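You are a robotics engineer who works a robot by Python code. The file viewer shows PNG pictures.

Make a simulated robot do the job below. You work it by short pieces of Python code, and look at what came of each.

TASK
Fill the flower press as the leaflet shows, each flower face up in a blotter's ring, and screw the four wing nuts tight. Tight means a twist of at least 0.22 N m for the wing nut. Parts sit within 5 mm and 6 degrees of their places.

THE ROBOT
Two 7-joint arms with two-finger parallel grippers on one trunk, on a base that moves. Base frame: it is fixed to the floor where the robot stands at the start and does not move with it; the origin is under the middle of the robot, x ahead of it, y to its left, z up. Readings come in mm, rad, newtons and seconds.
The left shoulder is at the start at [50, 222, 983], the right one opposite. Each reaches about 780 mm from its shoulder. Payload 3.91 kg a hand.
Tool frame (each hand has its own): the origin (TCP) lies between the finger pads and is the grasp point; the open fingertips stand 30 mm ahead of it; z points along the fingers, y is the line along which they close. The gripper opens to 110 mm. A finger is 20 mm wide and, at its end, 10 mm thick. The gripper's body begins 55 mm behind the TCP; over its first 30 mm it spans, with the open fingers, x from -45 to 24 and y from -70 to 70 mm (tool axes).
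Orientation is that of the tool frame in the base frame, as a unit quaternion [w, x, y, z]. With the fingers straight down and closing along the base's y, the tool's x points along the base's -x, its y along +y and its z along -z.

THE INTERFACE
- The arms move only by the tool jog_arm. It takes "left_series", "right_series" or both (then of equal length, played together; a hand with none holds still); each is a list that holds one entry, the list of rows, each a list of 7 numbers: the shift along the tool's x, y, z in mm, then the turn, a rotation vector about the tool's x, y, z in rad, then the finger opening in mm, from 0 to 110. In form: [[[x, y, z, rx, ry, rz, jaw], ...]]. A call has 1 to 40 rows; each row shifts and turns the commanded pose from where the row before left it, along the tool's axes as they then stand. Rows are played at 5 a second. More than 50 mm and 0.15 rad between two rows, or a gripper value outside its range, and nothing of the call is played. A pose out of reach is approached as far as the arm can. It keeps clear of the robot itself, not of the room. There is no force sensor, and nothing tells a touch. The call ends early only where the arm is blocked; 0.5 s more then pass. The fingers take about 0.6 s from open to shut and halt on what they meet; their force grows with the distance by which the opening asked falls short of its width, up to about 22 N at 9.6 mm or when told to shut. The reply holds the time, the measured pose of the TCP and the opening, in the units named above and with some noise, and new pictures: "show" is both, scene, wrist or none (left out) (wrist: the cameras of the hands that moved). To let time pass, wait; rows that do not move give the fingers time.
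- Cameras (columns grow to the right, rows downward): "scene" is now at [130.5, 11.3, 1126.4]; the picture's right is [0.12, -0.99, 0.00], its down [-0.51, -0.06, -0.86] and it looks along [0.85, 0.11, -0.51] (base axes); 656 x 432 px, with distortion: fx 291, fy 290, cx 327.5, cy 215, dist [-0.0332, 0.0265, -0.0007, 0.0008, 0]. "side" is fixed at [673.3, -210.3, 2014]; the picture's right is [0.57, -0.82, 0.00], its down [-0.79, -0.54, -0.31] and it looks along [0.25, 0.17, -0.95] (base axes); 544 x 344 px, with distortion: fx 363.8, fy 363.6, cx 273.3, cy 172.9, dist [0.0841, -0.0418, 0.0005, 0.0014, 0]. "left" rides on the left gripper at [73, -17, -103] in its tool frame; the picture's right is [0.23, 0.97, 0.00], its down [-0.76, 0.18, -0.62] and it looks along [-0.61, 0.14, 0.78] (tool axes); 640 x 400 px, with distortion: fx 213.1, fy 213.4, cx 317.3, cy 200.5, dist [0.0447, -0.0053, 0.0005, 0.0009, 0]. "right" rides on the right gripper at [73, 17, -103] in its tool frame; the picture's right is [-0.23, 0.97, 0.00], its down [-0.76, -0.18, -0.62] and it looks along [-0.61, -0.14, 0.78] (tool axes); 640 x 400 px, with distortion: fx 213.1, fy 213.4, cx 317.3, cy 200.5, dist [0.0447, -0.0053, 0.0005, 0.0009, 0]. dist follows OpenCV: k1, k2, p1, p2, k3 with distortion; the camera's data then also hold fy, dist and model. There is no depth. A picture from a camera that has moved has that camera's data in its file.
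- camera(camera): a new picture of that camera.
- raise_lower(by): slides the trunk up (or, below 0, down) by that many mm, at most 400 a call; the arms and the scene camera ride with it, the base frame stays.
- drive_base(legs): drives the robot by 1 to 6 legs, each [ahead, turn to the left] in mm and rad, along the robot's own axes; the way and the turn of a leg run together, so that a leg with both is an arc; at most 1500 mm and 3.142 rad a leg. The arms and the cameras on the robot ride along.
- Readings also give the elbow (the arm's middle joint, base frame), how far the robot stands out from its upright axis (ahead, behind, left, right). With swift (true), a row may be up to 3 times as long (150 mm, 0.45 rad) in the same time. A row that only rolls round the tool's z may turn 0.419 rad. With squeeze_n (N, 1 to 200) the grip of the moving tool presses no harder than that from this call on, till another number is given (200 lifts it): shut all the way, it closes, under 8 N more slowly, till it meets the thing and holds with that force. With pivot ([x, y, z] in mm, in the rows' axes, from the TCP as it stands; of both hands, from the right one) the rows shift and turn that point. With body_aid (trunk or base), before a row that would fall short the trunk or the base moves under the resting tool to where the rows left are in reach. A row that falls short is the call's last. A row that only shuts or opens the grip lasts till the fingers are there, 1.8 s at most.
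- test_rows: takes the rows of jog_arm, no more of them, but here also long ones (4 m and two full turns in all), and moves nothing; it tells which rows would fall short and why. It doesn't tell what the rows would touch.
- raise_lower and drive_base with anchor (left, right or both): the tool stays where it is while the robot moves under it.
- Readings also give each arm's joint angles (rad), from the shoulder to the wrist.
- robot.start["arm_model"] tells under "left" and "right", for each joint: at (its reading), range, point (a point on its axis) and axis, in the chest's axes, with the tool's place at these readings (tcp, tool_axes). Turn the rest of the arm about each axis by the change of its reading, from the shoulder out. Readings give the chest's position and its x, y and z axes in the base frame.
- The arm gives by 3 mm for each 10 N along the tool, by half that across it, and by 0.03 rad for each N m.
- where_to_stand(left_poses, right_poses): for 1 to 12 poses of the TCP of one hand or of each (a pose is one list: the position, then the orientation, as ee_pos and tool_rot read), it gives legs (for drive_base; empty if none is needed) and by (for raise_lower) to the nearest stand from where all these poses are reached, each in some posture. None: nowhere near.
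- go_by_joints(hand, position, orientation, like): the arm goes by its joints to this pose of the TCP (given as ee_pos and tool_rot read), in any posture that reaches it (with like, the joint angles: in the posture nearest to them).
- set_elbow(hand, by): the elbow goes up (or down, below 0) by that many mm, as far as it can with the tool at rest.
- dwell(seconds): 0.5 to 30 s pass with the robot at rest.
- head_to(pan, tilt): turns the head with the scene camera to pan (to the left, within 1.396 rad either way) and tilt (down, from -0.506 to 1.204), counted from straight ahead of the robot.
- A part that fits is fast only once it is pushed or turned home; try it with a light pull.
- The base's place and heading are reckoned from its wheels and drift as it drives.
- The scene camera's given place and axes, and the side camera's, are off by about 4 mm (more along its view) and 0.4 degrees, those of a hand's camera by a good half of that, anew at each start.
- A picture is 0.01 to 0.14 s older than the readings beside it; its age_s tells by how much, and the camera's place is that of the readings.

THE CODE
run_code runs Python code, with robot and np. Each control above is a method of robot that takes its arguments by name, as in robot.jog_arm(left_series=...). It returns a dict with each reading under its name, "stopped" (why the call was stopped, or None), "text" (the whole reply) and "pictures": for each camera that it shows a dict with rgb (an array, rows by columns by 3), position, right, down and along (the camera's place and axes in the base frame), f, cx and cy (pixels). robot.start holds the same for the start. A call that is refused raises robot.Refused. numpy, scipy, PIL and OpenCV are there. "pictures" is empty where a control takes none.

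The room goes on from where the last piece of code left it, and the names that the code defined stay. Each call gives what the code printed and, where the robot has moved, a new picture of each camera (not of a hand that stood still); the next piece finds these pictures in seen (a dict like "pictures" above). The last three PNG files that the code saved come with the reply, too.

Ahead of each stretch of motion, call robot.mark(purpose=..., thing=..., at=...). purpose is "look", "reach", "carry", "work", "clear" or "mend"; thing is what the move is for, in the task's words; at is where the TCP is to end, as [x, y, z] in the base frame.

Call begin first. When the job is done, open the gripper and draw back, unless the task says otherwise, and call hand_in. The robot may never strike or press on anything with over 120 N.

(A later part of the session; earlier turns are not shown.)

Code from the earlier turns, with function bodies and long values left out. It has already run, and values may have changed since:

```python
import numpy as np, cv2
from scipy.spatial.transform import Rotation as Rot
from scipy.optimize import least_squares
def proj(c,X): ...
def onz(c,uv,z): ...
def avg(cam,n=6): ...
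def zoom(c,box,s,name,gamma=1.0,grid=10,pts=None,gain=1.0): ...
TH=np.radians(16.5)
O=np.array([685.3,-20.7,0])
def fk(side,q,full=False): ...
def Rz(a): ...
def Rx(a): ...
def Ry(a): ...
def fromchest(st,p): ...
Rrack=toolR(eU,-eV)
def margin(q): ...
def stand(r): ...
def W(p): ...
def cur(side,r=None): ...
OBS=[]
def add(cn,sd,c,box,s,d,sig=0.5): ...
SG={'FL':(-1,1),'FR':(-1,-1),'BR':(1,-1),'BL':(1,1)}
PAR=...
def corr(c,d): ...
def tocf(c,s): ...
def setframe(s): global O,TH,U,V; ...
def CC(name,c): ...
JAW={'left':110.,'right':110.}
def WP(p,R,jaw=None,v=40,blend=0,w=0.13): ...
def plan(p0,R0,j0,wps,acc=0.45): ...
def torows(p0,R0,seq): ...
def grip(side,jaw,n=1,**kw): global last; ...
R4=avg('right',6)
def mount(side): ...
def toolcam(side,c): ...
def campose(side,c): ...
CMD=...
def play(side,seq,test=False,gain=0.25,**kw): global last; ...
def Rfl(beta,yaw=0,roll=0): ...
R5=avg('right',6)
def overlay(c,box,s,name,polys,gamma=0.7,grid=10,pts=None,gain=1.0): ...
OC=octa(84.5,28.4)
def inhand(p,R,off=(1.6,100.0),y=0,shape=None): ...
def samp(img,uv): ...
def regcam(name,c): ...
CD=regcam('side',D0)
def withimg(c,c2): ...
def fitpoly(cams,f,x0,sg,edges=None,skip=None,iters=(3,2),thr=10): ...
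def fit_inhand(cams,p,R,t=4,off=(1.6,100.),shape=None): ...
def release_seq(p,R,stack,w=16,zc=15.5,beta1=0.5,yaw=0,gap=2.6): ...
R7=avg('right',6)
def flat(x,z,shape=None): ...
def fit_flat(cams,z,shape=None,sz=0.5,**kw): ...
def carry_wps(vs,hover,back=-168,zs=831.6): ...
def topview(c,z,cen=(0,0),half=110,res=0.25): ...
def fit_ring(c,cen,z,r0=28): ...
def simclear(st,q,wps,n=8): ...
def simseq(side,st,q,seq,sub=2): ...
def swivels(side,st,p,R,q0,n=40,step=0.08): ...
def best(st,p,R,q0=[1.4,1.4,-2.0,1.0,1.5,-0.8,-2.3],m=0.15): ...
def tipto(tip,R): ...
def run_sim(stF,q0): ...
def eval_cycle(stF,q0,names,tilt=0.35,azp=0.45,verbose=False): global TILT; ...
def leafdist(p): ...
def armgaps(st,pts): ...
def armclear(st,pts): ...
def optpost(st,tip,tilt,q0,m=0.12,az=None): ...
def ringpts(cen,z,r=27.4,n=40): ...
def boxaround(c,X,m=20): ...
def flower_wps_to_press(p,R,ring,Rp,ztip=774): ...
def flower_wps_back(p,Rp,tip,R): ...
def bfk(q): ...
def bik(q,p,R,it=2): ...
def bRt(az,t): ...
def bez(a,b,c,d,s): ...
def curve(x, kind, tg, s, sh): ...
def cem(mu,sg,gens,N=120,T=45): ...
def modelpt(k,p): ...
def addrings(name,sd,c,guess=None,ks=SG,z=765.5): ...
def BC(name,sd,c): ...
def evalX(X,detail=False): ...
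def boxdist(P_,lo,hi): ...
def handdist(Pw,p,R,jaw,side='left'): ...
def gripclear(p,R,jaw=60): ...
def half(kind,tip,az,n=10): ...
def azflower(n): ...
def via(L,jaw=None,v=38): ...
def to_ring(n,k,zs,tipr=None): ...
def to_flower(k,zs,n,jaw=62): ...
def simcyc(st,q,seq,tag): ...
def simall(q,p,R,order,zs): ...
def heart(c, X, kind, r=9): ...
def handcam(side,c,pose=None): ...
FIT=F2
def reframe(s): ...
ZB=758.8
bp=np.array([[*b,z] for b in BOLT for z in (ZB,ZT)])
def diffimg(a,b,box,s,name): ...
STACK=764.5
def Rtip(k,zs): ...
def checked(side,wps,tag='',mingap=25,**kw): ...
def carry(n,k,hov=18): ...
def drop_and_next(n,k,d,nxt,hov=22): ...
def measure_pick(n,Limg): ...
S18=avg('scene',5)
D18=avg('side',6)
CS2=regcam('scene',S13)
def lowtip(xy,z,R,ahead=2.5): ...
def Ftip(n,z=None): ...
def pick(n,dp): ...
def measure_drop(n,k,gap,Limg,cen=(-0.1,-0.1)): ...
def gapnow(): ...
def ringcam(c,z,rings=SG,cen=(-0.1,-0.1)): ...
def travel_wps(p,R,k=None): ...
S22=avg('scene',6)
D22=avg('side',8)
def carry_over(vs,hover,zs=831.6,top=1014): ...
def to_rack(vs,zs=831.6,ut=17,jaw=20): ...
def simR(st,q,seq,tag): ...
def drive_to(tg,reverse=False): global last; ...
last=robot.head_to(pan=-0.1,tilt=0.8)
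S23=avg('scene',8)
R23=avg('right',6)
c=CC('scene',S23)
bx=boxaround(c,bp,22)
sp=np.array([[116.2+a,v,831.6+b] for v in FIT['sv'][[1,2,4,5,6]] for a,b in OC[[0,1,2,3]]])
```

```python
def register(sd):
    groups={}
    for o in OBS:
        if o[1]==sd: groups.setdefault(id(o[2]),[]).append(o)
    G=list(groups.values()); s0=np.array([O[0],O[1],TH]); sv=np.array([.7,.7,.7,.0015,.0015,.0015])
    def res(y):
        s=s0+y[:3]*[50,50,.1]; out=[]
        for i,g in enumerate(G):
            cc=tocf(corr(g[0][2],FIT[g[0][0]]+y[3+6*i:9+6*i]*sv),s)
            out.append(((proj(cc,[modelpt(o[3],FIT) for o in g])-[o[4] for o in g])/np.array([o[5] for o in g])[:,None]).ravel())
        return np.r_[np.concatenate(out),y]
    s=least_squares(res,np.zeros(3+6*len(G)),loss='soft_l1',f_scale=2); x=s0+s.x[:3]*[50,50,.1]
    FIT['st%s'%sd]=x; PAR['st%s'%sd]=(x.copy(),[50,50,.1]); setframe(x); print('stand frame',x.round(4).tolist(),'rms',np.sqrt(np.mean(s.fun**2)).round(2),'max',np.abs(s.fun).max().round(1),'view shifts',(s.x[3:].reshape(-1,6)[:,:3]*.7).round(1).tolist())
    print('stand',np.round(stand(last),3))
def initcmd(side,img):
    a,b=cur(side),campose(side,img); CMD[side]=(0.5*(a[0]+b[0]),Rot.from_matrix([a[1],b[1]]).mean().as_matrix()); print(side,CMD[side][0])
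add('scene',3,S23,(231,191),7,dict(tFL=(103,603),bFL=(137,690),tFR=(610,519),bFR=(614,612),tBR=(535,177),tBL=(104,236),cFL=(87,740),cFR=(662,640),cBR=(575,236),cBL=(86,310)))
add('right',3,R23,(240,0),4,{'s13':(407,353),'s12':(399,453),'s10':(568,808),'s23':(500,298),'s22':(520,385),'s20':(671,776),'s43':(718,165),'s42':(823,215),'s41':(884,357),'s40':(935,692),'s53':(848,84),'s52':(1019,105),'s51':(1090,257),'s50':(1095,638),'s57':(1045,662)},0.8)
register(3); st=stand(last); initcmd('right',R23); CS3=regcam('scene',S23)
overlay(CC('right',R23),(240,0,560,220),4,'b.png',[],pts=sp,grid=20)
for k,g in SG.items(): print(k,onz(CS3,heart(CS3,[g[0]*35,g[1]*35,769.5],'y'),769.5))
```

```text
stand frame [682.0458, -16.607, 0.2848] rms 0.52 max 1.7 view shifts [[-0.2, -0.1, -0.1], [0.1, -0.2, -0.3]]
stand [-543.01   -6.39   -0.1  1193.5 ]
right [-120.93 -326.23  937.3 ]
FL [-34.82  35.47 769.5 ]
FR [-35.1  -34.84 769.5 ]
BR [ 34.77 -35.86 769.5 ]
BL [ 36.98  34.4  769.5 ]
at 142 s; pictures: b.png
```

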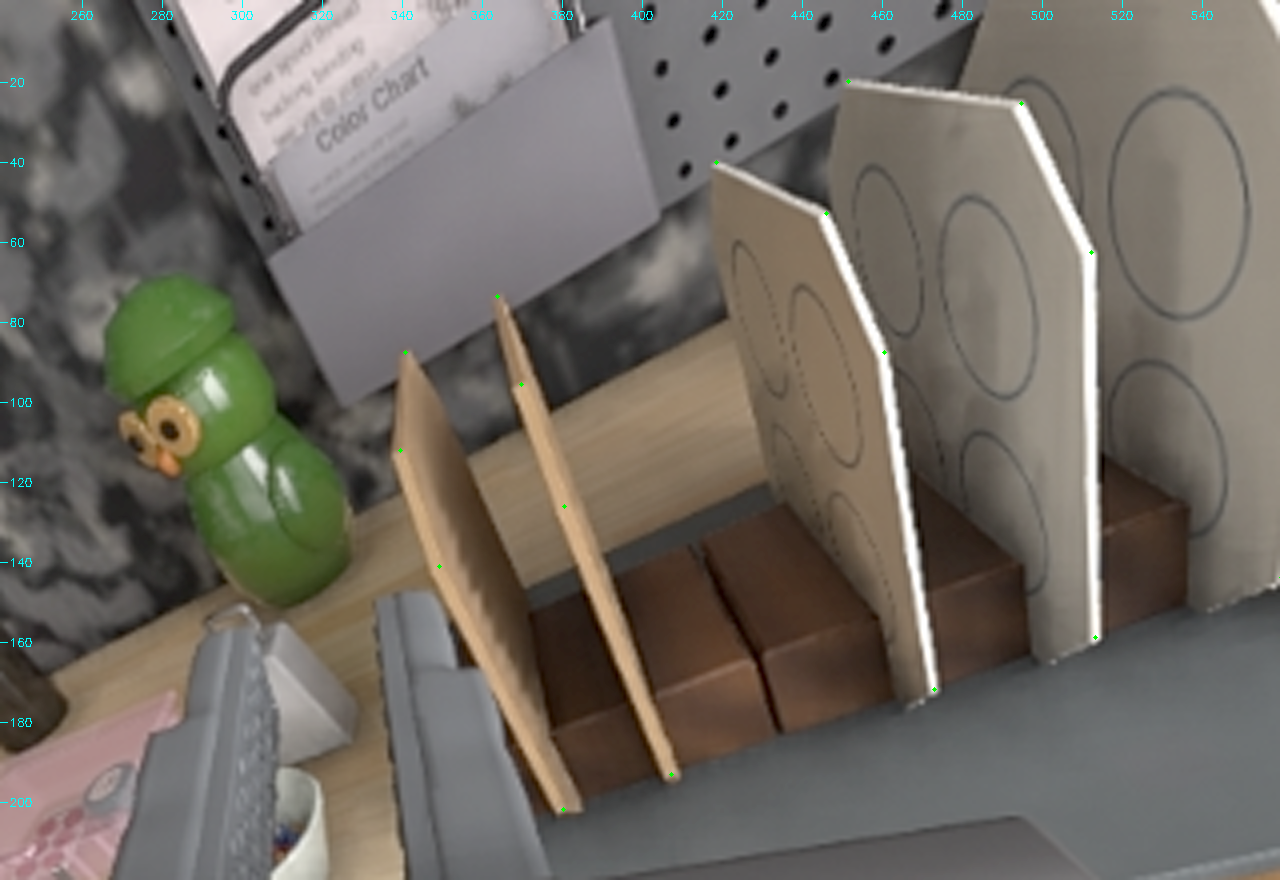

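```python
def checkedR(wps,tag='',pre=None,**kw):
    seq=(pre or []); seq=seq+plan(*(seq[-1] if seq else (*CMD['right'],JAW['right'])),wps)
    simR(st,last['right_joint angles'],seq,tag)
    tr=robot.test_rows(right_series=[torows(*CMD['right'],seq)[:40]])['text']; assert 'every row' in tr,tr
    return play('right',seq,**kw)
def sheet_off(img,t):
    # sideways offset of the front edge from the fingers' mid plane (tool y), from the hand camera
    c=corr(toolcam('right',img),FIT['right']); ys=np.arange(-8,8,0.1); out=[]
    for x in (18,24,30,36):
        pr=samp(c['rgb'],proj(c,np.c_[np.full(len(ys),x),ys,np.full(len(ys),15.)])).mean(1); k=int(t/0.1); sm=np.convolve(pr,np.ones(k)/k,'same'); i=np.argmax(sm)
        on=pr>0.93*sm[i]; a=i
        while a>0 and pr[a]>0.8*sm[i]: a-=1
        out.append(ys[a]+t/2)
    return np.round(out,1)
print('earlier grips',sheet_off(R4,4),sheet_off(R7,2.5),'held',sheet_off(R5,4))
vs=-444.7
robot.mark(purpose='reach',thing='second blotter',at=W([17,vs,831.6]))
checkedR([WP([-45,vs,835],Rrack,20,blend=25),WP([17,vs,831.6],Rrack,20,v=15)],'rack')
R24=avg('right',4); print(sheet_off(R24,2.5)); zoom(R24,(260,60,400,240),5,'b.png',0.8)
```

```text
earlier grips [-0.4 -0.2 -0.3 -0.3] [1.1 1.  1.1 1. ] held [-0.4 -0.2 -0.2 -0.2]
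rack   rows 11 err 0.0 margin 0.54 dq 0.17 wrist r 421 [ 0.63  0.77 -1.23  0.93 -1.82 -0.66 -0.08] [-397. -439. 1014.]
right t 145.0 stop None p [  17.4 -444.2  833.1] z [ 1. -0.  0.] y [-0. -1.  0.] open 19.8 q [ 0.62  0.77 -1.22  0.93 -1.82 -0.66 -0.09] elb [-399. -440. 1014.]
   rows 11 err [0.4 0.5 1.5] [-1.6 -1.2 -2.6] mrad chest z 1193.5
[0.1 0.1 0.1 0.1]
at 145 s; pictures: scene, right, side, b.png
```

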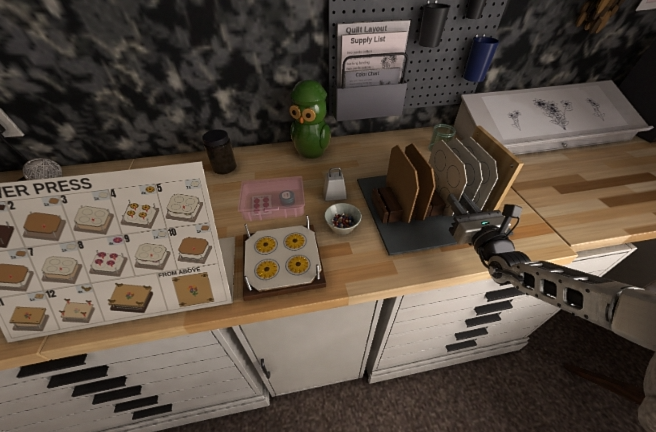

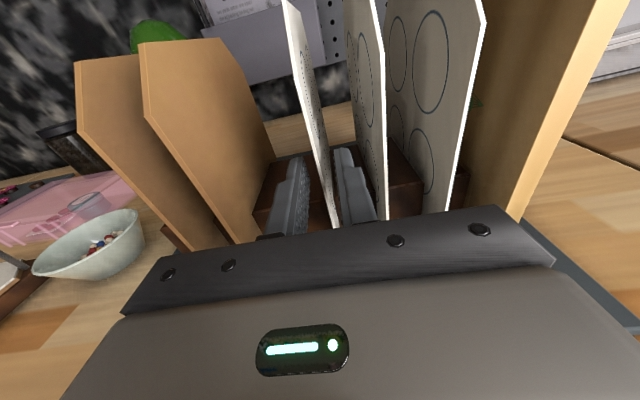

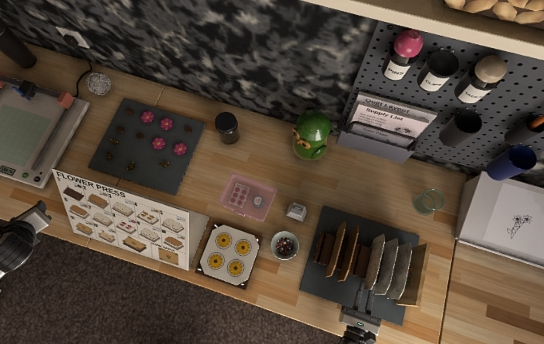

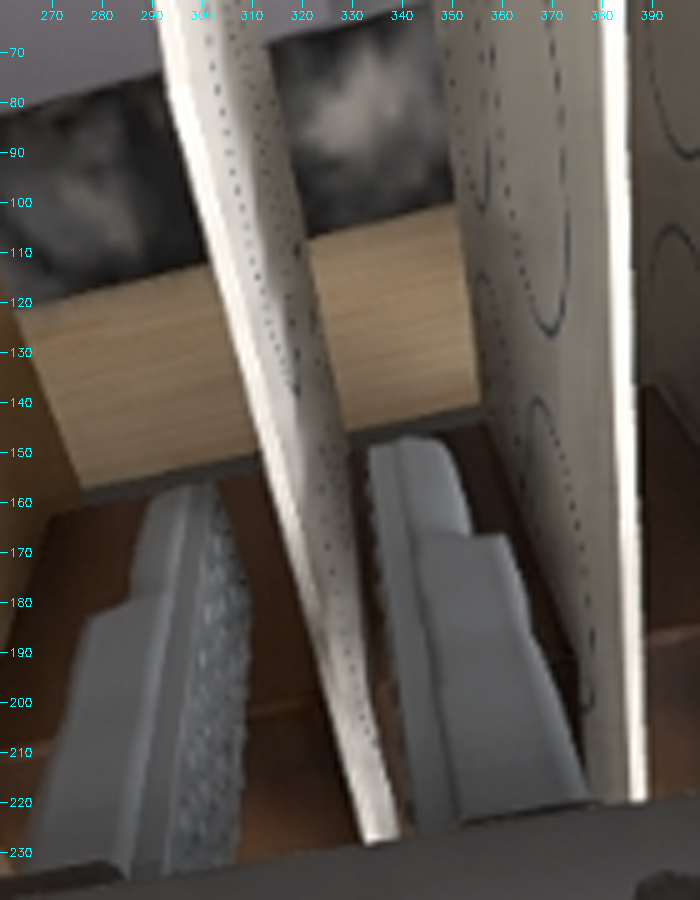

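```python
RACK={'c2':-324.1,'c3':-363.8,'b2':-444.3,'b3':-484.4,'b4':-524.5,'lid':-567}
def rackgap(seq,held,h=84.5):
    g=np.array([[a,0,99.5+(h-84.5)+b] for a in np.linspace(-h,h,9) for b in np.linspace(-h,h,9)]); m=1e9
    for p,R,j in seq:
        Pw=p+g@R.T
        for k,v in RACK.items():
            if k!=held: m=min(m,boxdist(Pw,[27,v-(5 if k=='lid' else 2),747],[205,v+(5 if k=='lid' else 2),925 if k=='lid' else 916]).min())
    return round(m)
def fetch(key,t,thing,hover=[-99,2.0,832]):
    vs=CMD['right'][0][1]; wps=carry_over(vs,hover); g=rackgap(plan(*CMD['right'],0,wps),key); print('rack gap',g); assert g>=10
    grip('right',0,squeeze_n=200); del RACK[key]
    robot.mark(purpose='carry',thing=thing+' to the press',at=W([hover[0],hover[1],STACK+23]))
    checkedR(wps,'carry')
    S=avg('scene',6);D=avg('side',6); cams=[withimg(CSn,S),withimg(CD,D)]
    x,poly=fit_inhand(cams,*CMD['right'],t=t,off=(2.0,99.1))
    overlay(cams[0],boxaround(CSn,np.r_[bp,poly],10),7,'a.png',[poly],pts=bp); return x,poly
CSn=CS3; STACK=769.6
x,poly=fetch('b2',2.5,'second blotter')
```

```text
rack gap 20
right t 145.5 stop None p [  17.3 -444.3  833.2] z [ 1.   -0.01 -0.  ] y [-0.01 -1.    0.  ] open 1.1 q [ 0.62  0.77 -1.22  0.93 -1.82 -0.66 -0.09] elb [-399. -440. 1014.]
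carry  rows 24 err 0.0 margin 0.45 dq 0.21 wrist r 254 [ 0.24  0.05 -1.19  1.35 -1.39 -1.04  0.18] [-437. -237.  906.]
right t 150.8 stop None p [-100.6    2.1  833.3] z [ 1.    0.   -0.03] y [-0.03 -0.01 -1.  ] open 1.1 q [ 0.27  0.06 -1.23  1.35 -1.35 -1.08  0.18] elb [-430. -242.  908.]
   rows 24 err [-1.6  0.1  1.3] [-5.1 -2.   1.3] mrad chest z 1193.5
scene du,dv [-4.88 -0.38] yaw deg 0.22 size 0.28 dz -0.01 med px 0.11 centre [ -5.19  -0.34 830.64]
side du,dv [-2.17  0.91] yaw deg 0.37 size -0.18 dz -0.0 med px 0.14 centre [ -2.48   0.96 830.65]
all du,dv [-2.52 -0.14] yaw deg 0.24 size 0.78 dz -2.69 med px 0.12 centre [ -2.83  -0.09 827.96]
at 151 s; pictures: scene, right, side, a.png
```

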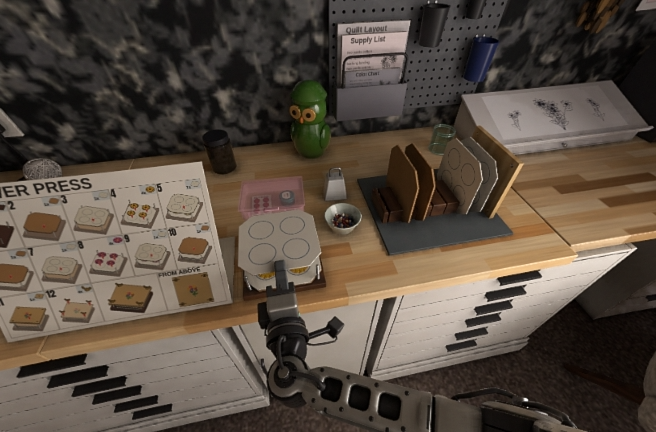

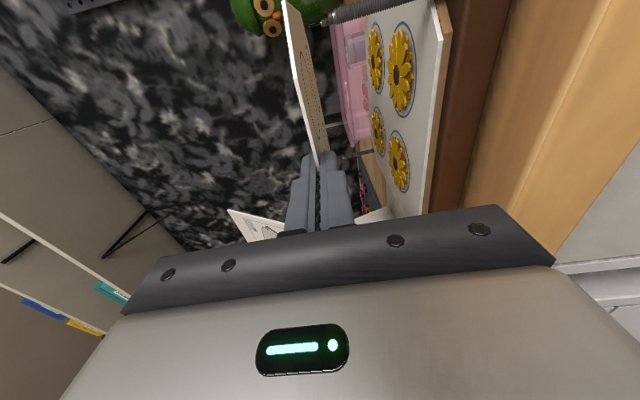

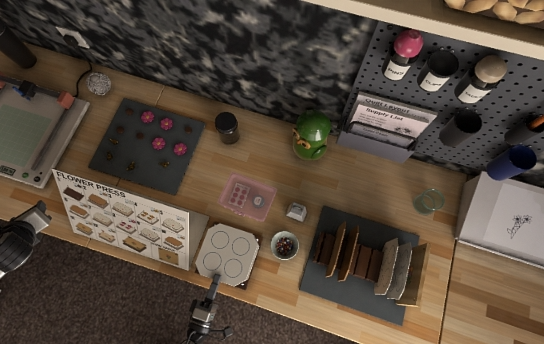

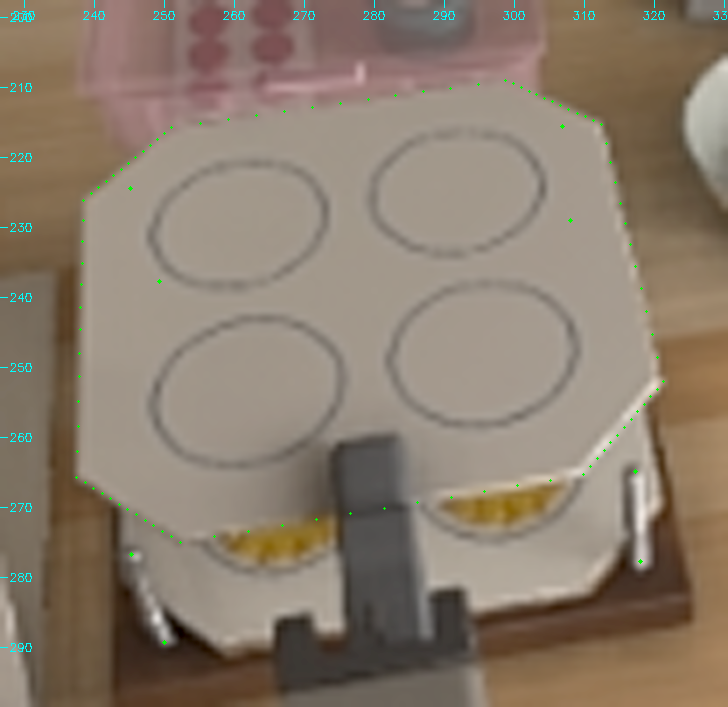

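```python
def lower(x,poly,zfar,t,beta=0.11,du0=2.0):
    p,R=CMD['right']; ce=poly.mean(0); u=p[0]-ce[0]+du0; v=p[1]-ce[1]+0.3; z=zfar+t/2+184*np.sin(beta); yaw=-x[2]
    v+= -99*yaw
    print('place at',round(u,1),round(v,1),round(z,1))
    checkedR([WP([u-0.4,v,826],Rfl(0.06,yaw),v=10,blend=3),WP([u,v,z],Rfl(beta,yaw),v=12)],'lower',gain=0.15)
    Rimg=avg('right',5); p,R=CMD['right']
    overlay(handcam('right',Rimg),(260,0,420,240),4.5,'c.png',[inhand(p,R,(2.0,98),y=t/2),[[88.3*a,88.3*b,ZB] for a,b in SG.values()]],pts=bp); return Rimg
robot.mark(purpose='carry',thing='second blotter onto the yellow flowers',at=W([-94.6,2.3,789.5]))
R25=lower(x,poly,768.3,2.5)
```

```text
place at -94.6 2.8 789.7
lower  rows 5 err 0.0 margin 0.42 dq 0.04 wrist r 258 [ 0.28  0.02 -1.23  1.2  -1.33 -1.03  0.26] [-426. -227.  909.]
right t 152.2 stop None p [-93.8   2.5 790.5] z [ 0.99 -0.01 -0.11] y [-0.11  0.01 -0.99] open 1.1 q [ 0.28  0.02 -1.23  1.2  -1.33 -1.03  0.27] elb [-427. -230.  912.]
   rows 5 err [ 0.7 -0.3  0.8] [ 3.9 -2.4 -2.5] mrad chest z 1193.5
at 152 s; pictures: scene, right, side, c.png
```

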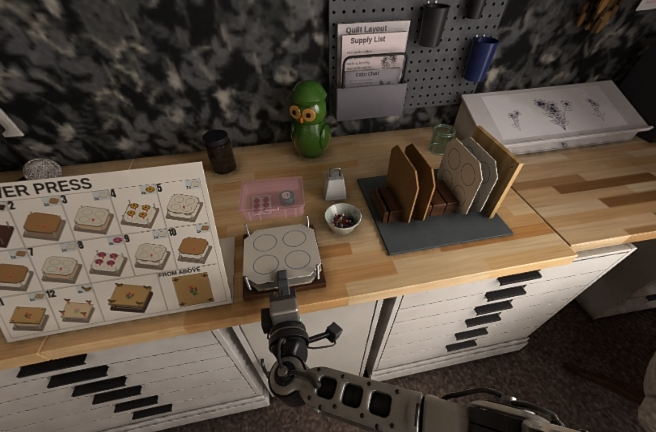

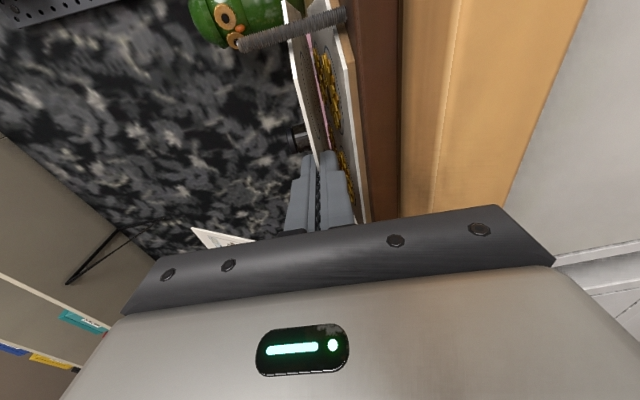

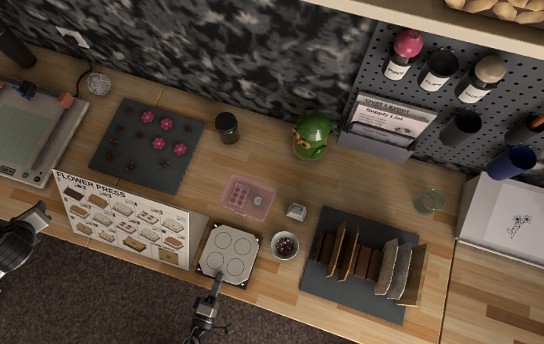

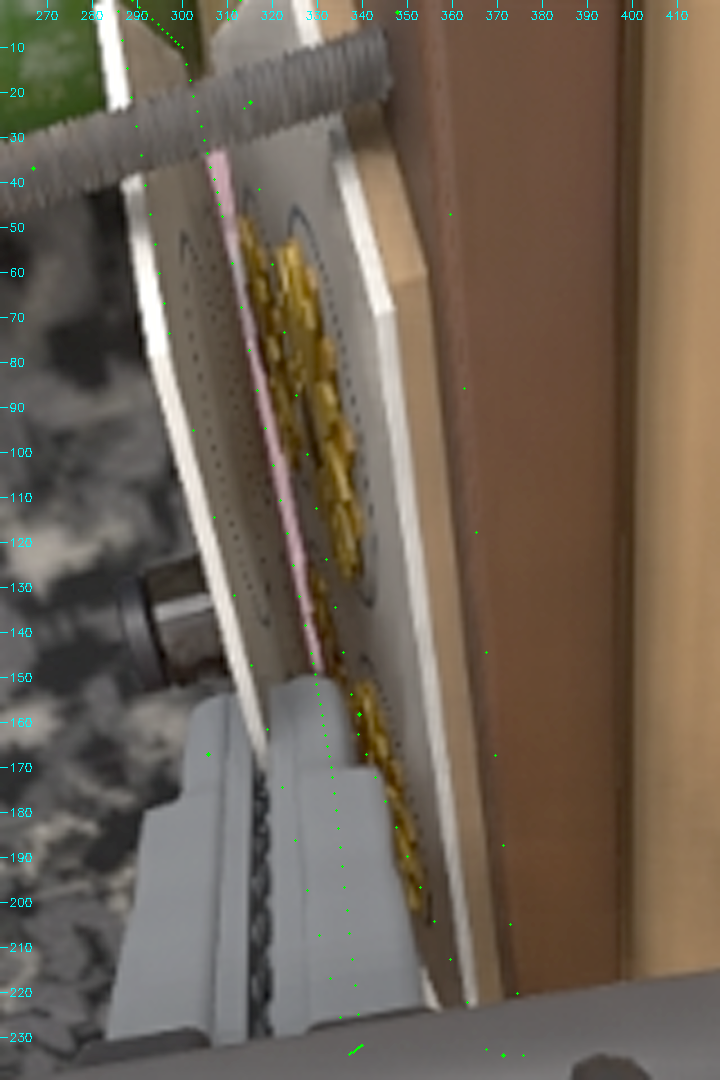

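```python
def letgo(stack,w,thing,tip=0.0,gap=2.8):
    p,R=CMD['right']; R2_=Ry(tip)@R; robot.mark(purpose='clear',thing=thing,at=W(p+[-25,0,12]))
    seq=([(p,R2_,0)] if tip else [])+release_seq(p,R2_,stack,w=w,gap=gap)
    return play('right',seq,gain=0.15)
letgo(765.3,15,'second blotter',tip=0.011)
vs=-324.3; robot.mark(purpose='reach',thing='second card',at=W([17,vs,831.6]))
checkedR(to_rack(vs),'rack')
R26=avg('right',4); print(sheet_off(R26,4))
S26=avg('scene',6);D26=avg('side',6)
x=fit_flat([withimg(CSn,S26),withimg(CD,D26)],772.0,sz=1.5)
overlay(withimg(CSn,S26),(231,200,347,306),7,'a.png',[flat(x,772.0)],pts=bp)
```

```text
right t 155.0 stop None p [-116.6    4.4  801.3] z [ 0.88 -0.   -0.48] y [-0.48  0.   -0.88] open 14.9 q [ 0.2   0.04 -1.08  1.54 -0.78 -1.08 -0.34] elb [-445. -235.  902.]
   rows 11 err [0.4 1.7 1.1] [ 1.4 -3.   2.2] mrad chest z 1193.5
rack   rows 21 err 0.0 margin 0.46 dq 0.11 wrist r 229 [ 0.6   0.68 -1.26  1.19 -1.41 -0.72 -0.62] [-391. -418.  996.]
right t 159.6 stop None p [  15.8 -325.6  831. ] z [ 1. -0.  0.] y [-0. -1. -0.] open 20.1 q [ 0.6   0.68 -1.27  1.2  -1.4  -0.73 -0.63] elb [-391. -421.  996.]
   rows 21 err [-1.2 -1.3 -0.6] [ 1.4 -0.2 -2.4] mrad chest z 1193.0
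[-0.7 -0.8 -0.8 -0.8]
scene u,v [1.71 0.19] yaw deg -0.51 size 0.47 z 772.25 med px 0.1
side u,v [ 2.59 -0.21] yaw deg -0.45 size 0.91 z 772.08 med px 0.11
all u,v [2.61 0.15] yaw deg -0.29 size 0.89 z 770.79 med px 0.12
at 160 s; pictures: scene, right, side, a.png
```

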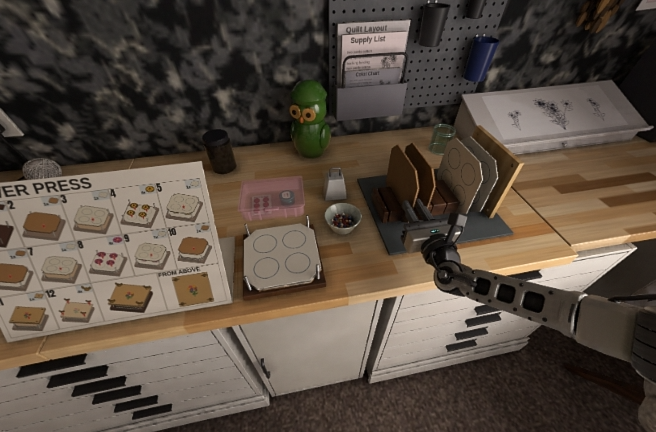

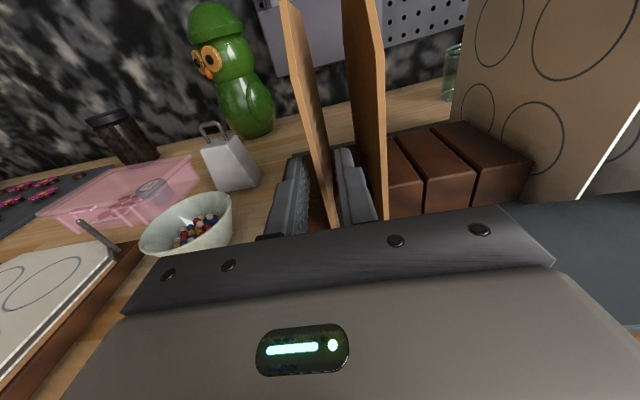

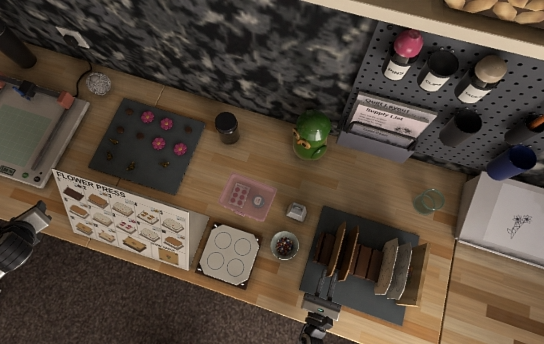

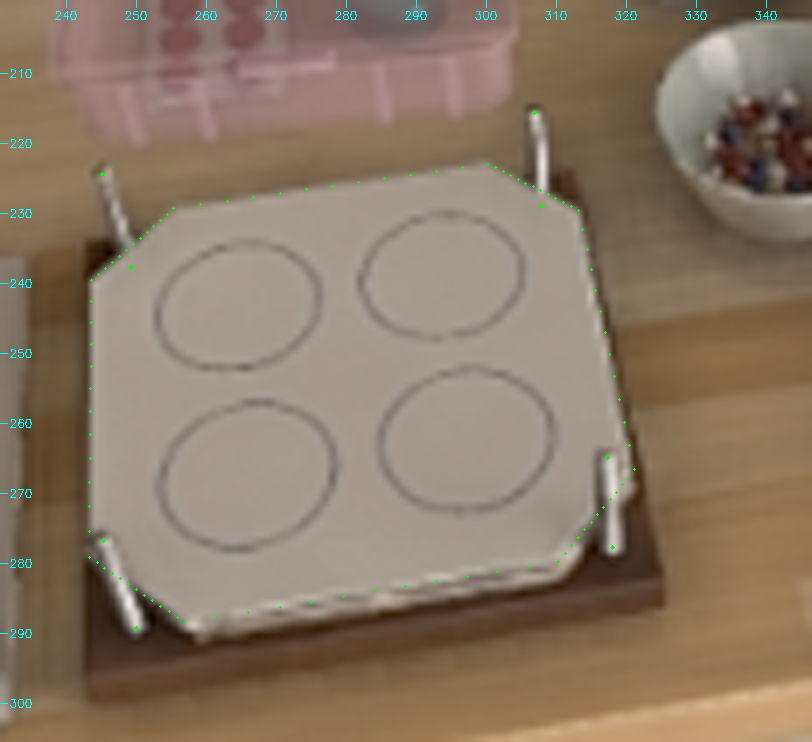

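```python
def carry_low(vs,hover): return [WP([14,vs,897],Rrack,v=25,blend=12),WP([-25,vs+55,907],Rx(0.15)@Rrack,blend=30),WP([-90,-35,885],Rx(1.45)@Rrack,blend=30),WP(hover,Rfl(0.03),v=25)]
def fetch(key,t,thing,hover=[-98,2.2,834],low=False):
    vs=CMD['right'][0][1]; wps=(carry_low if low else carry_over)(vs,hover); g=rackgap(plan(*CMD['right'],0,wps),key); print('rack gap',g); assert g>=10
    grip('right',0,squeeze_n=200); del RACK[key]
    robot.mark(purpose='carry',thing=thing+' to the press',at=W([hover[0],hover[1],STACK+23]))
    checkedR(wps,'carry')
    S=avg('scene',6);D=avg('side',6); cams=[withimg(CSn,S),withimg(CD,D)]
    x,poly=fit_inhand(cams,*CMD['right'],t=t,off=(2.0,99.1))
    overlay(cams[0],boxaround(CSn,np.r_[bp,poly],10),7,'a.png',[poly],pts=bp); return x,poly
STACK=772.0
zoom(R26,(0,200,160,400),5,'b.png',0.8)
x,poly=fetch('c2',4,'second card',low=True)
R27=avg('right',5); zoom(R27,(320,0,520,230),4.5,'c.png',0.8)
```

```text
rack gap 37
right t 160.4 stop None p [  16.1 -324.6  830.5] z [ 1.  0. -0.] y [ 0. -1. -0.] open 2.9 q [ 0.6   0.68 -1.27  1.2  -1.4  -0.73 -0.63] elb [-391. -421.  996.]
carry  rows 18 err 0.0 margin 0.46 dq 0.12 wrist r 255 [ 0.26  0.06 -1.21  1.35 -1.36 -1.06  0.18] [-431. -239.  907.]
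right t 164.5 stop None p [-97.8   2.9 833.9] z [ 1.    0.   -0.03] y [-0.03  0.   -1.  ] open 2.9 q [ 0.26  0.06 -1.2   1.36 -1.36 -1.05  0.17] elb [-431. -241.  906.]
   rows 18 err [ 0.2  0.7 -0.1] [0.9 4.2 4.4] mrad chest z 1193.5
scene du,dv [-0.92 -0.13] yaw deg -0.05 size -0.42 dz -0.02 med px 0.12 centre [  0.25   0.36 832.87]
side du,dv [ 0.86 -0.26] yaw deg 0.15 size 0.0 dz 0.0 med px 0.08 centre [  2.04   0.22 832.9 ]
all du,dv [ 1.04 -0.01] yaw deg 0.04 size 0.01 dz -2.12 med px 0.11 centre [  2.21   0.47 830.78]
at 164 s; pictures: scene, right, side, b.png, a.png, c.png
```

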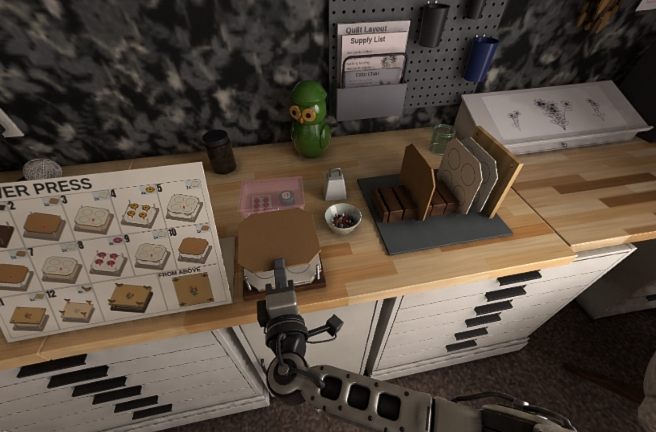

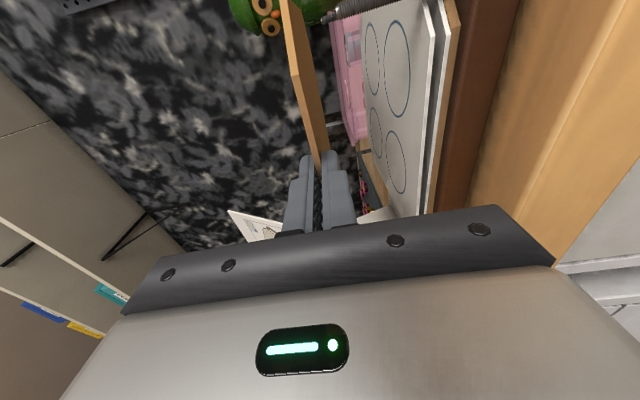

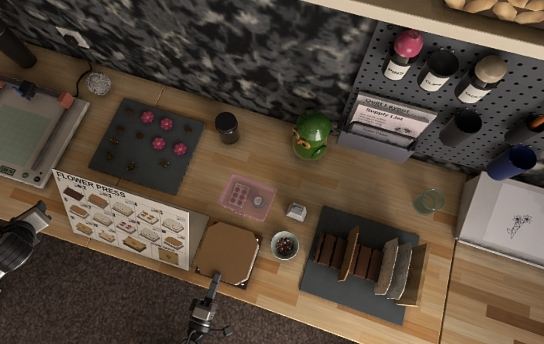

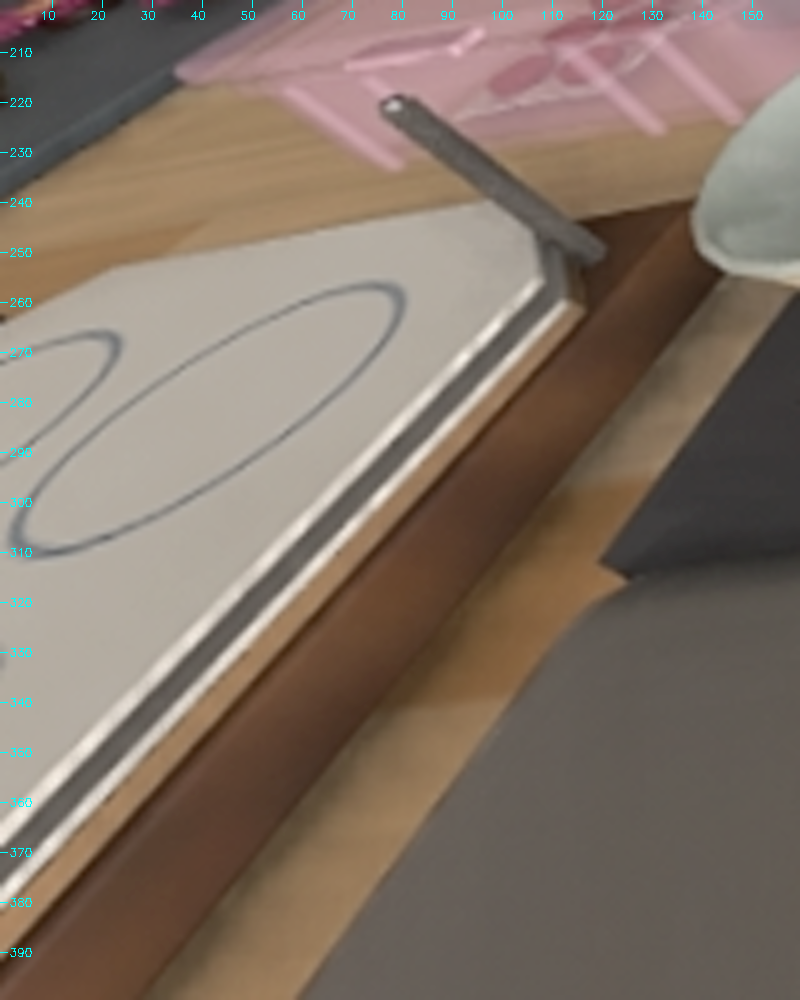

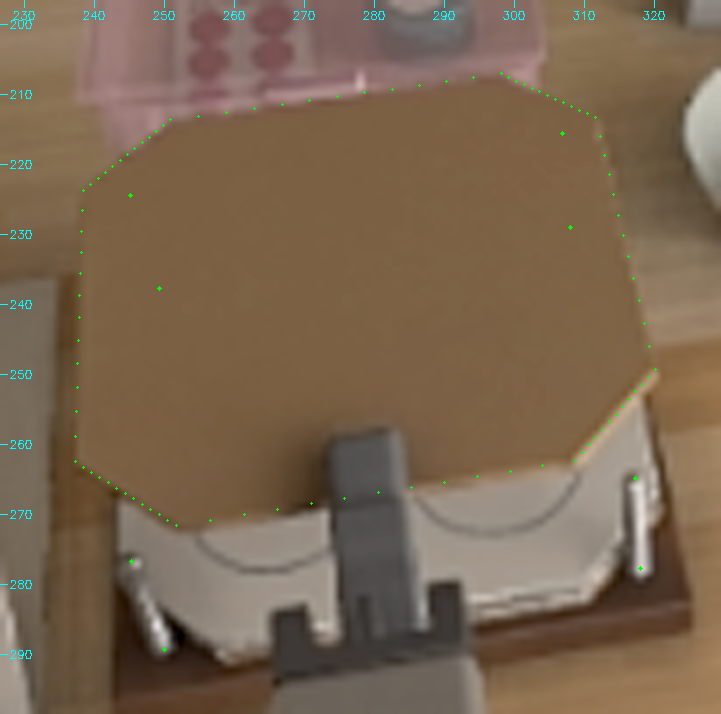

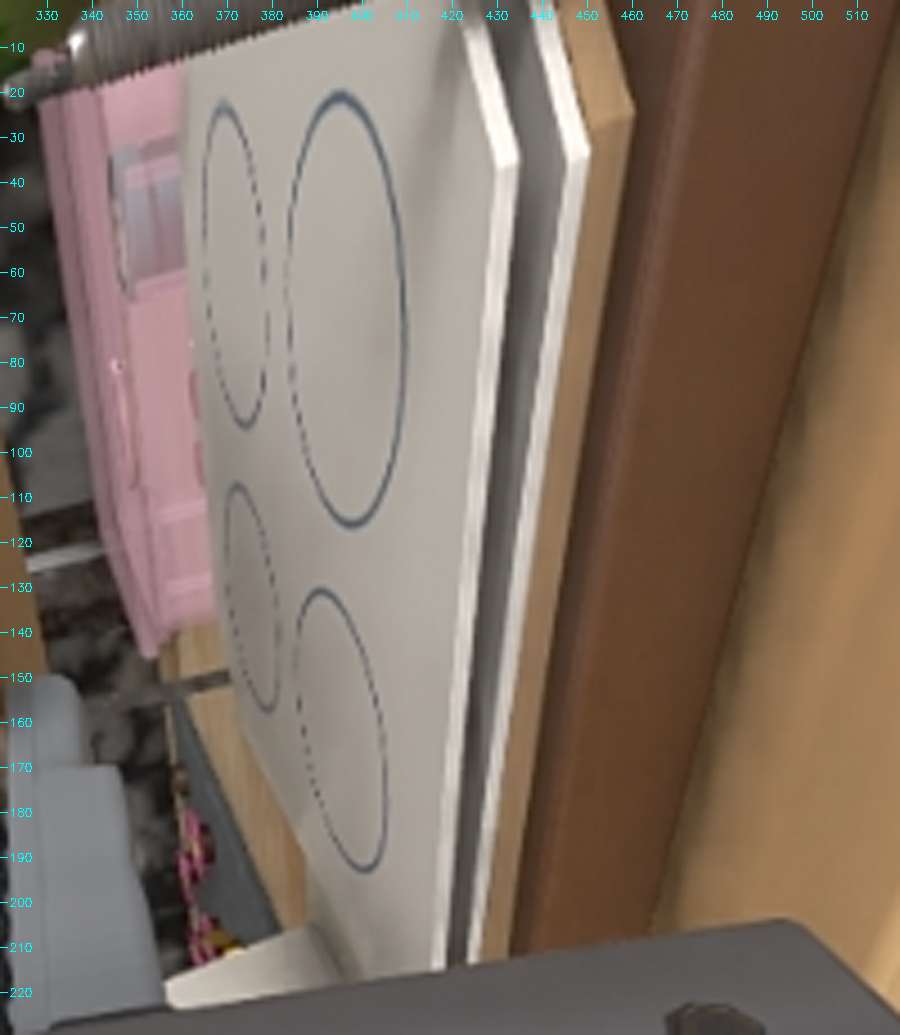

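```python
STACK=772.3
R28=lower(x,poly,STACK+0.8,4,beta=0.117,du0=1.0)
letgo(STACK,16,'second card')
vs=-484.4; robot.mark(purpose='reach',thing='third blotter',at=W([17,vs,831.6]))
checkedR(to_rack(vs),'rack')
R29=avg('right',4); print(sheet_off(R29,2.5))
S29=avg('scene',6);D29=avg('side',6)
x=fit_flat([withimg(CSn,S29),withimg(CD,D29)],776.3,sz=1.5)
overlay(withimg(CSn,S29),(231,200,347,306),7,'a.png',[flat(x,776.3)],pts=bp)
```

```text
place at -99.2 2.3 796.6
lower  rows 4 err 0.0 margin 0.43 dq 0.03 wrist r 254 [ 0.25  0.03 -1.2   1.26 -1.33 -1.02  0.21] [-434. -231.  907.]
right t 165.7 stop None p [-98.    1.5 797.4] z [ 0.99 -0.   -0.11] y [-0.11  0.   -0.99] open 2.9 q [ 0.26  0.03 -1.22  1.26 -1.32 -1.03  0.22] elb [-431. -231.  908.]
   rows 4 err [ 1.2 -0.8  0.8] [ 2.  -4.  -0.8] mrad chest z 1192.6
right t 168.6 stop None p [-122.7    2.3  808. ] z [ 0.88 -0.   -0.48] y [-0.48  0.01 -0.88] open 16.1 q [ 0.18  0.05 -1.08  1.58 -0.78 -1.09 -0.36] elb [-454. -235.  901.]
   rows 10 err [-1.5  0.1  0.3] [ 3.9 -1.5 -4.4] mrad chest z 1192.6
rack   rows 23 err 0.0 margin 0.47 dq 0.13 wrist r 229 [ 0.7   0.76 -1.34  0.76 -1.91 -0.72  0.14] [-385. -439. 1022.]
right t 173.5 stop None p [  16.1 -483.4  832.5] z [ 1. -0. -0.] y [-0. -1.  0.] open 19.2 q [ 0.7   0.77 -1.34  0.78 -1.89 -0.72  0.12] elb [-385. -439. 1022.]
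   rows 23 err [-0.9  1.   0.9] [-0.  0. -1.] mrad chest z 1193.6
[0.3 0.2 0.2 0.2]
scene u,v [-2.16 -1.28] yaw deg -0.68 size 0.99 z 776.35 med px 0.21
side u,v [ 0.46 -1.19] yaw deg -0.04 size 0.99 z 776.37 med px 0.1
all u,v [ 0.53 -0.85] yaw deg -0.21 size 1.31 z 773.06 med px 0.19
at 173 s; pictures: scene, right, side, c.png, a.png
```

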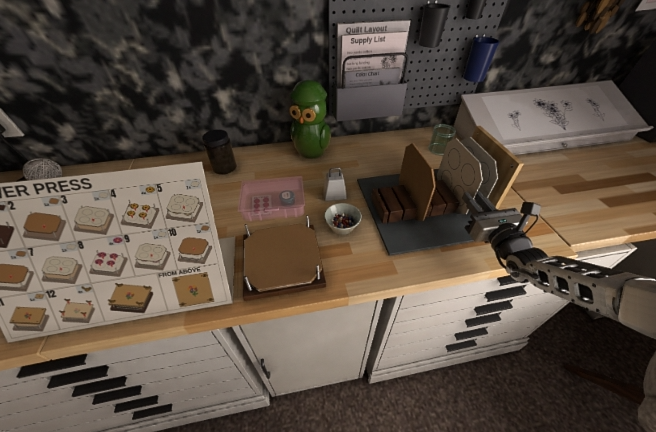

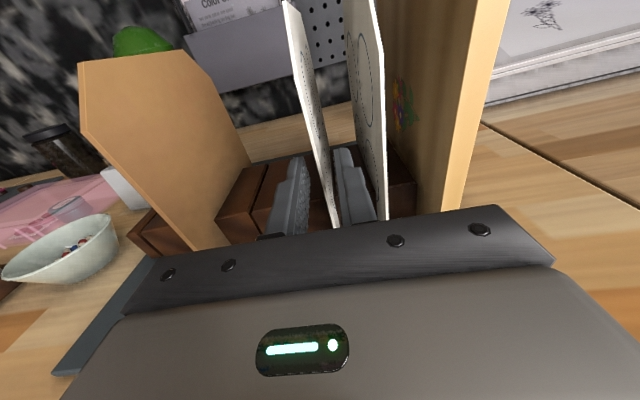

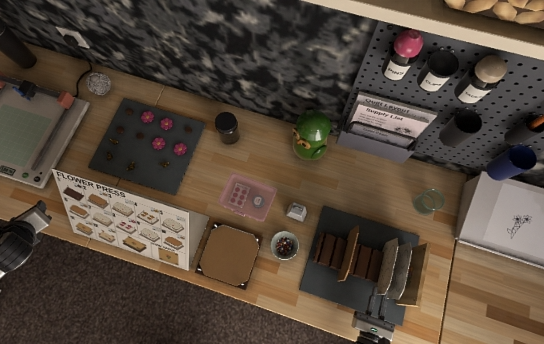

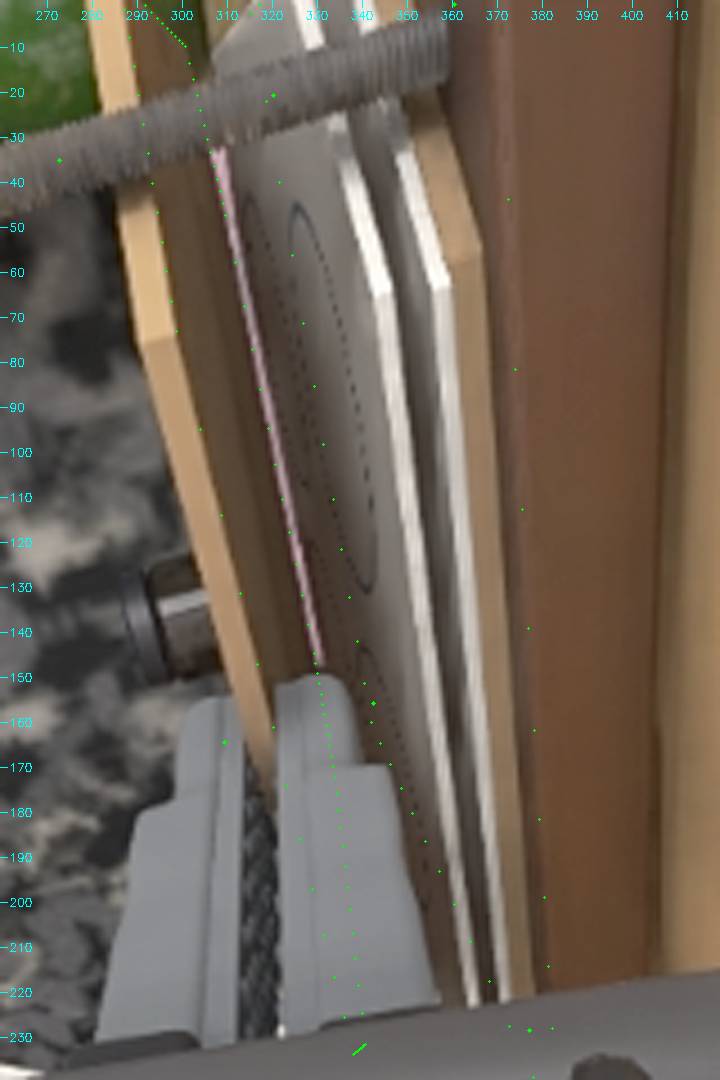

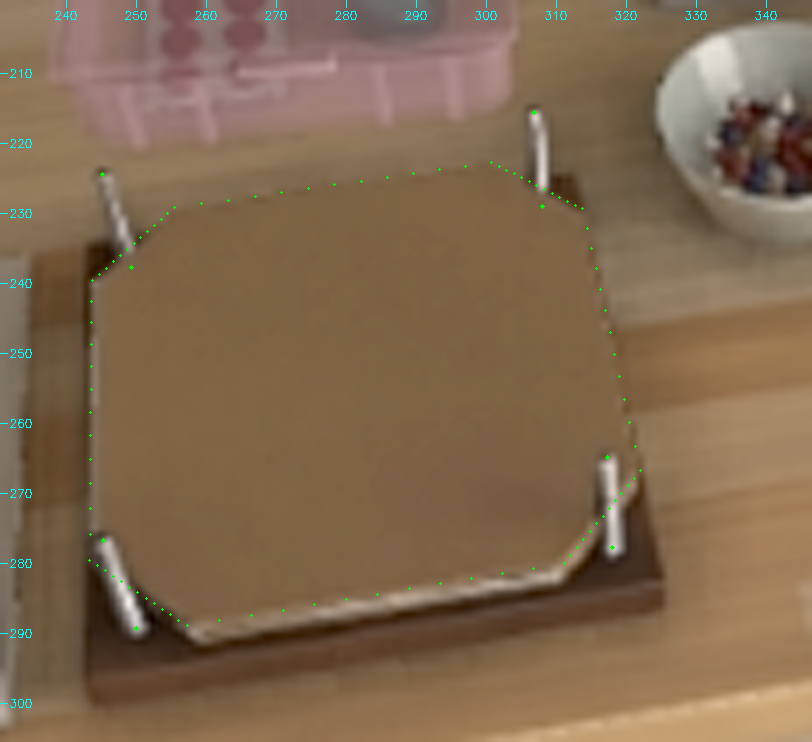

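```python
STACK=775.8
x,poly=fetch('b3',2.5,'third blotter')
```

```text
rack gap 22
right t 174.0 stop None p [  15.5 -485.3  830.5] z [ 1.   -0.01  0.  ] y [-0.01 -1.   -0.  ] open 1.0 q [ 0.7   0.77 -1.34  0.78 -1.9  -0.72  0.13] elb [-385. -439. 1022.]
carry  rows 24 err 0.0 margin 0.46 dq 0.20 wrist r 254 [ 0.32  0.07 -1.29  1.35 -1.3  -1.11  0.19] [-419. -245.  912.]
right t 179.2 stop None p [-97.2   2.6 834.1] z [ 1.   -0.   -0.03] y [-0.03 -0.   -1.  ] open 0.0 q [ 0.34  0.08 -1.32  1.35 -1.27 -1.14  0.2 ] elb [-411. -246.  913.]
   rows 24 err [0.8 0.4 0.1] [-1.2 -2.5 -2.7] mrad chest z 1193.4
scene du,dv [-1.7   5.09] yaw deg 2.12 size 1.58 dz 0.01 med px 0.31 centre [ -0.42   5.33 832.37]
side du,dv [-2.64 -9.01] yaw deg 0.1 size -2.1 dz -0.01 med px 0.16 centre [ -1.36  -8.77 832.35]
all du,dv [-2.85 -8.61] yaw deg -0.08 size -1.82 dz 4.42 med px 0.27 centre [ -1.56  -8.37 836.78]
at 179 s; pictures: scene, right, side, a.png
```

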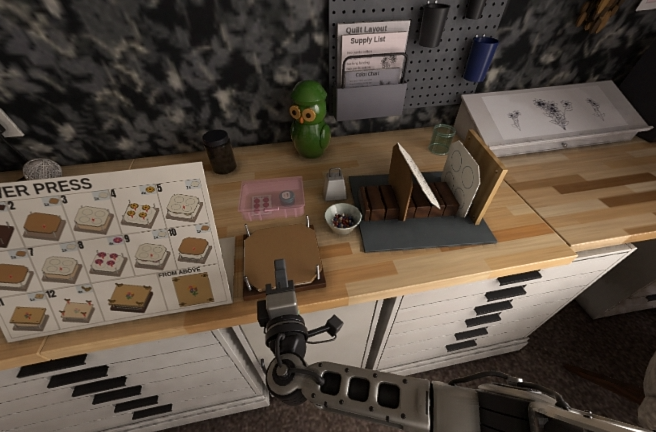

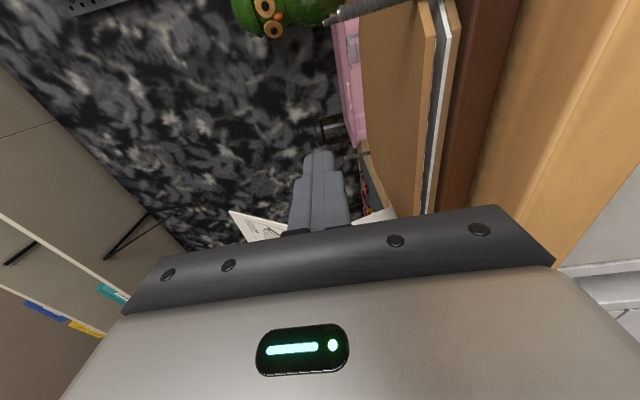

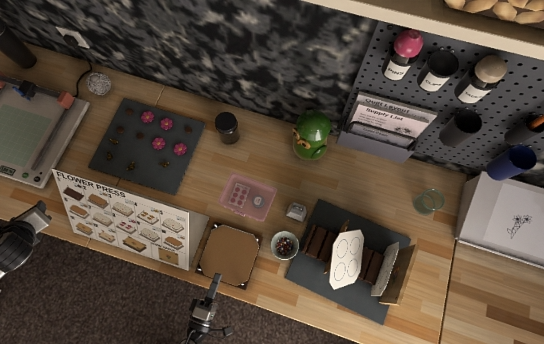

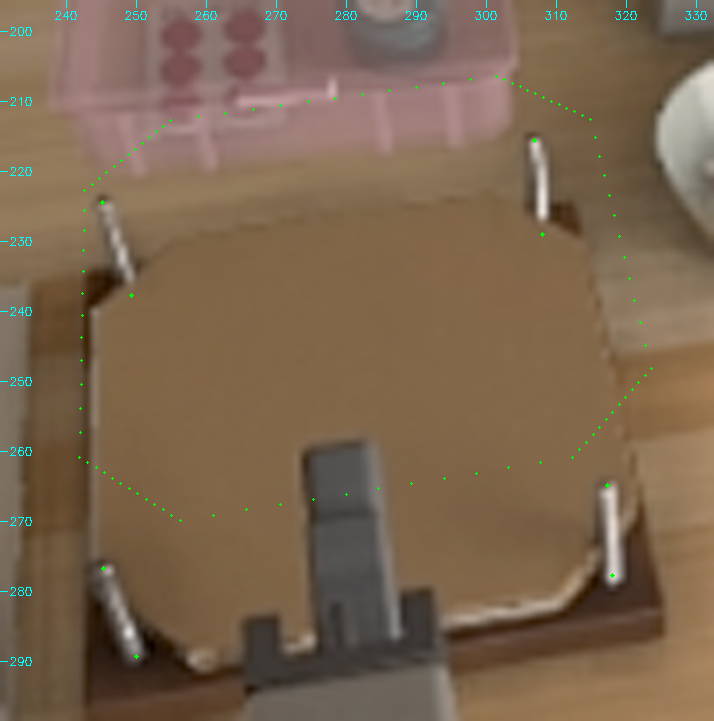

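```python
S30=avg('scene',8);D30=avg('side',10)
zoom(S30,(315,115,520,260),6,'a.png',0.7)
zoom(D30,(262,190,440,330),7,'b.png',0.7)
diffimg(D29,D30,(190,160,450,335),2.7,'c.png')
```

```text
at 179 s; pictures: a.png, b.png, c.png
```

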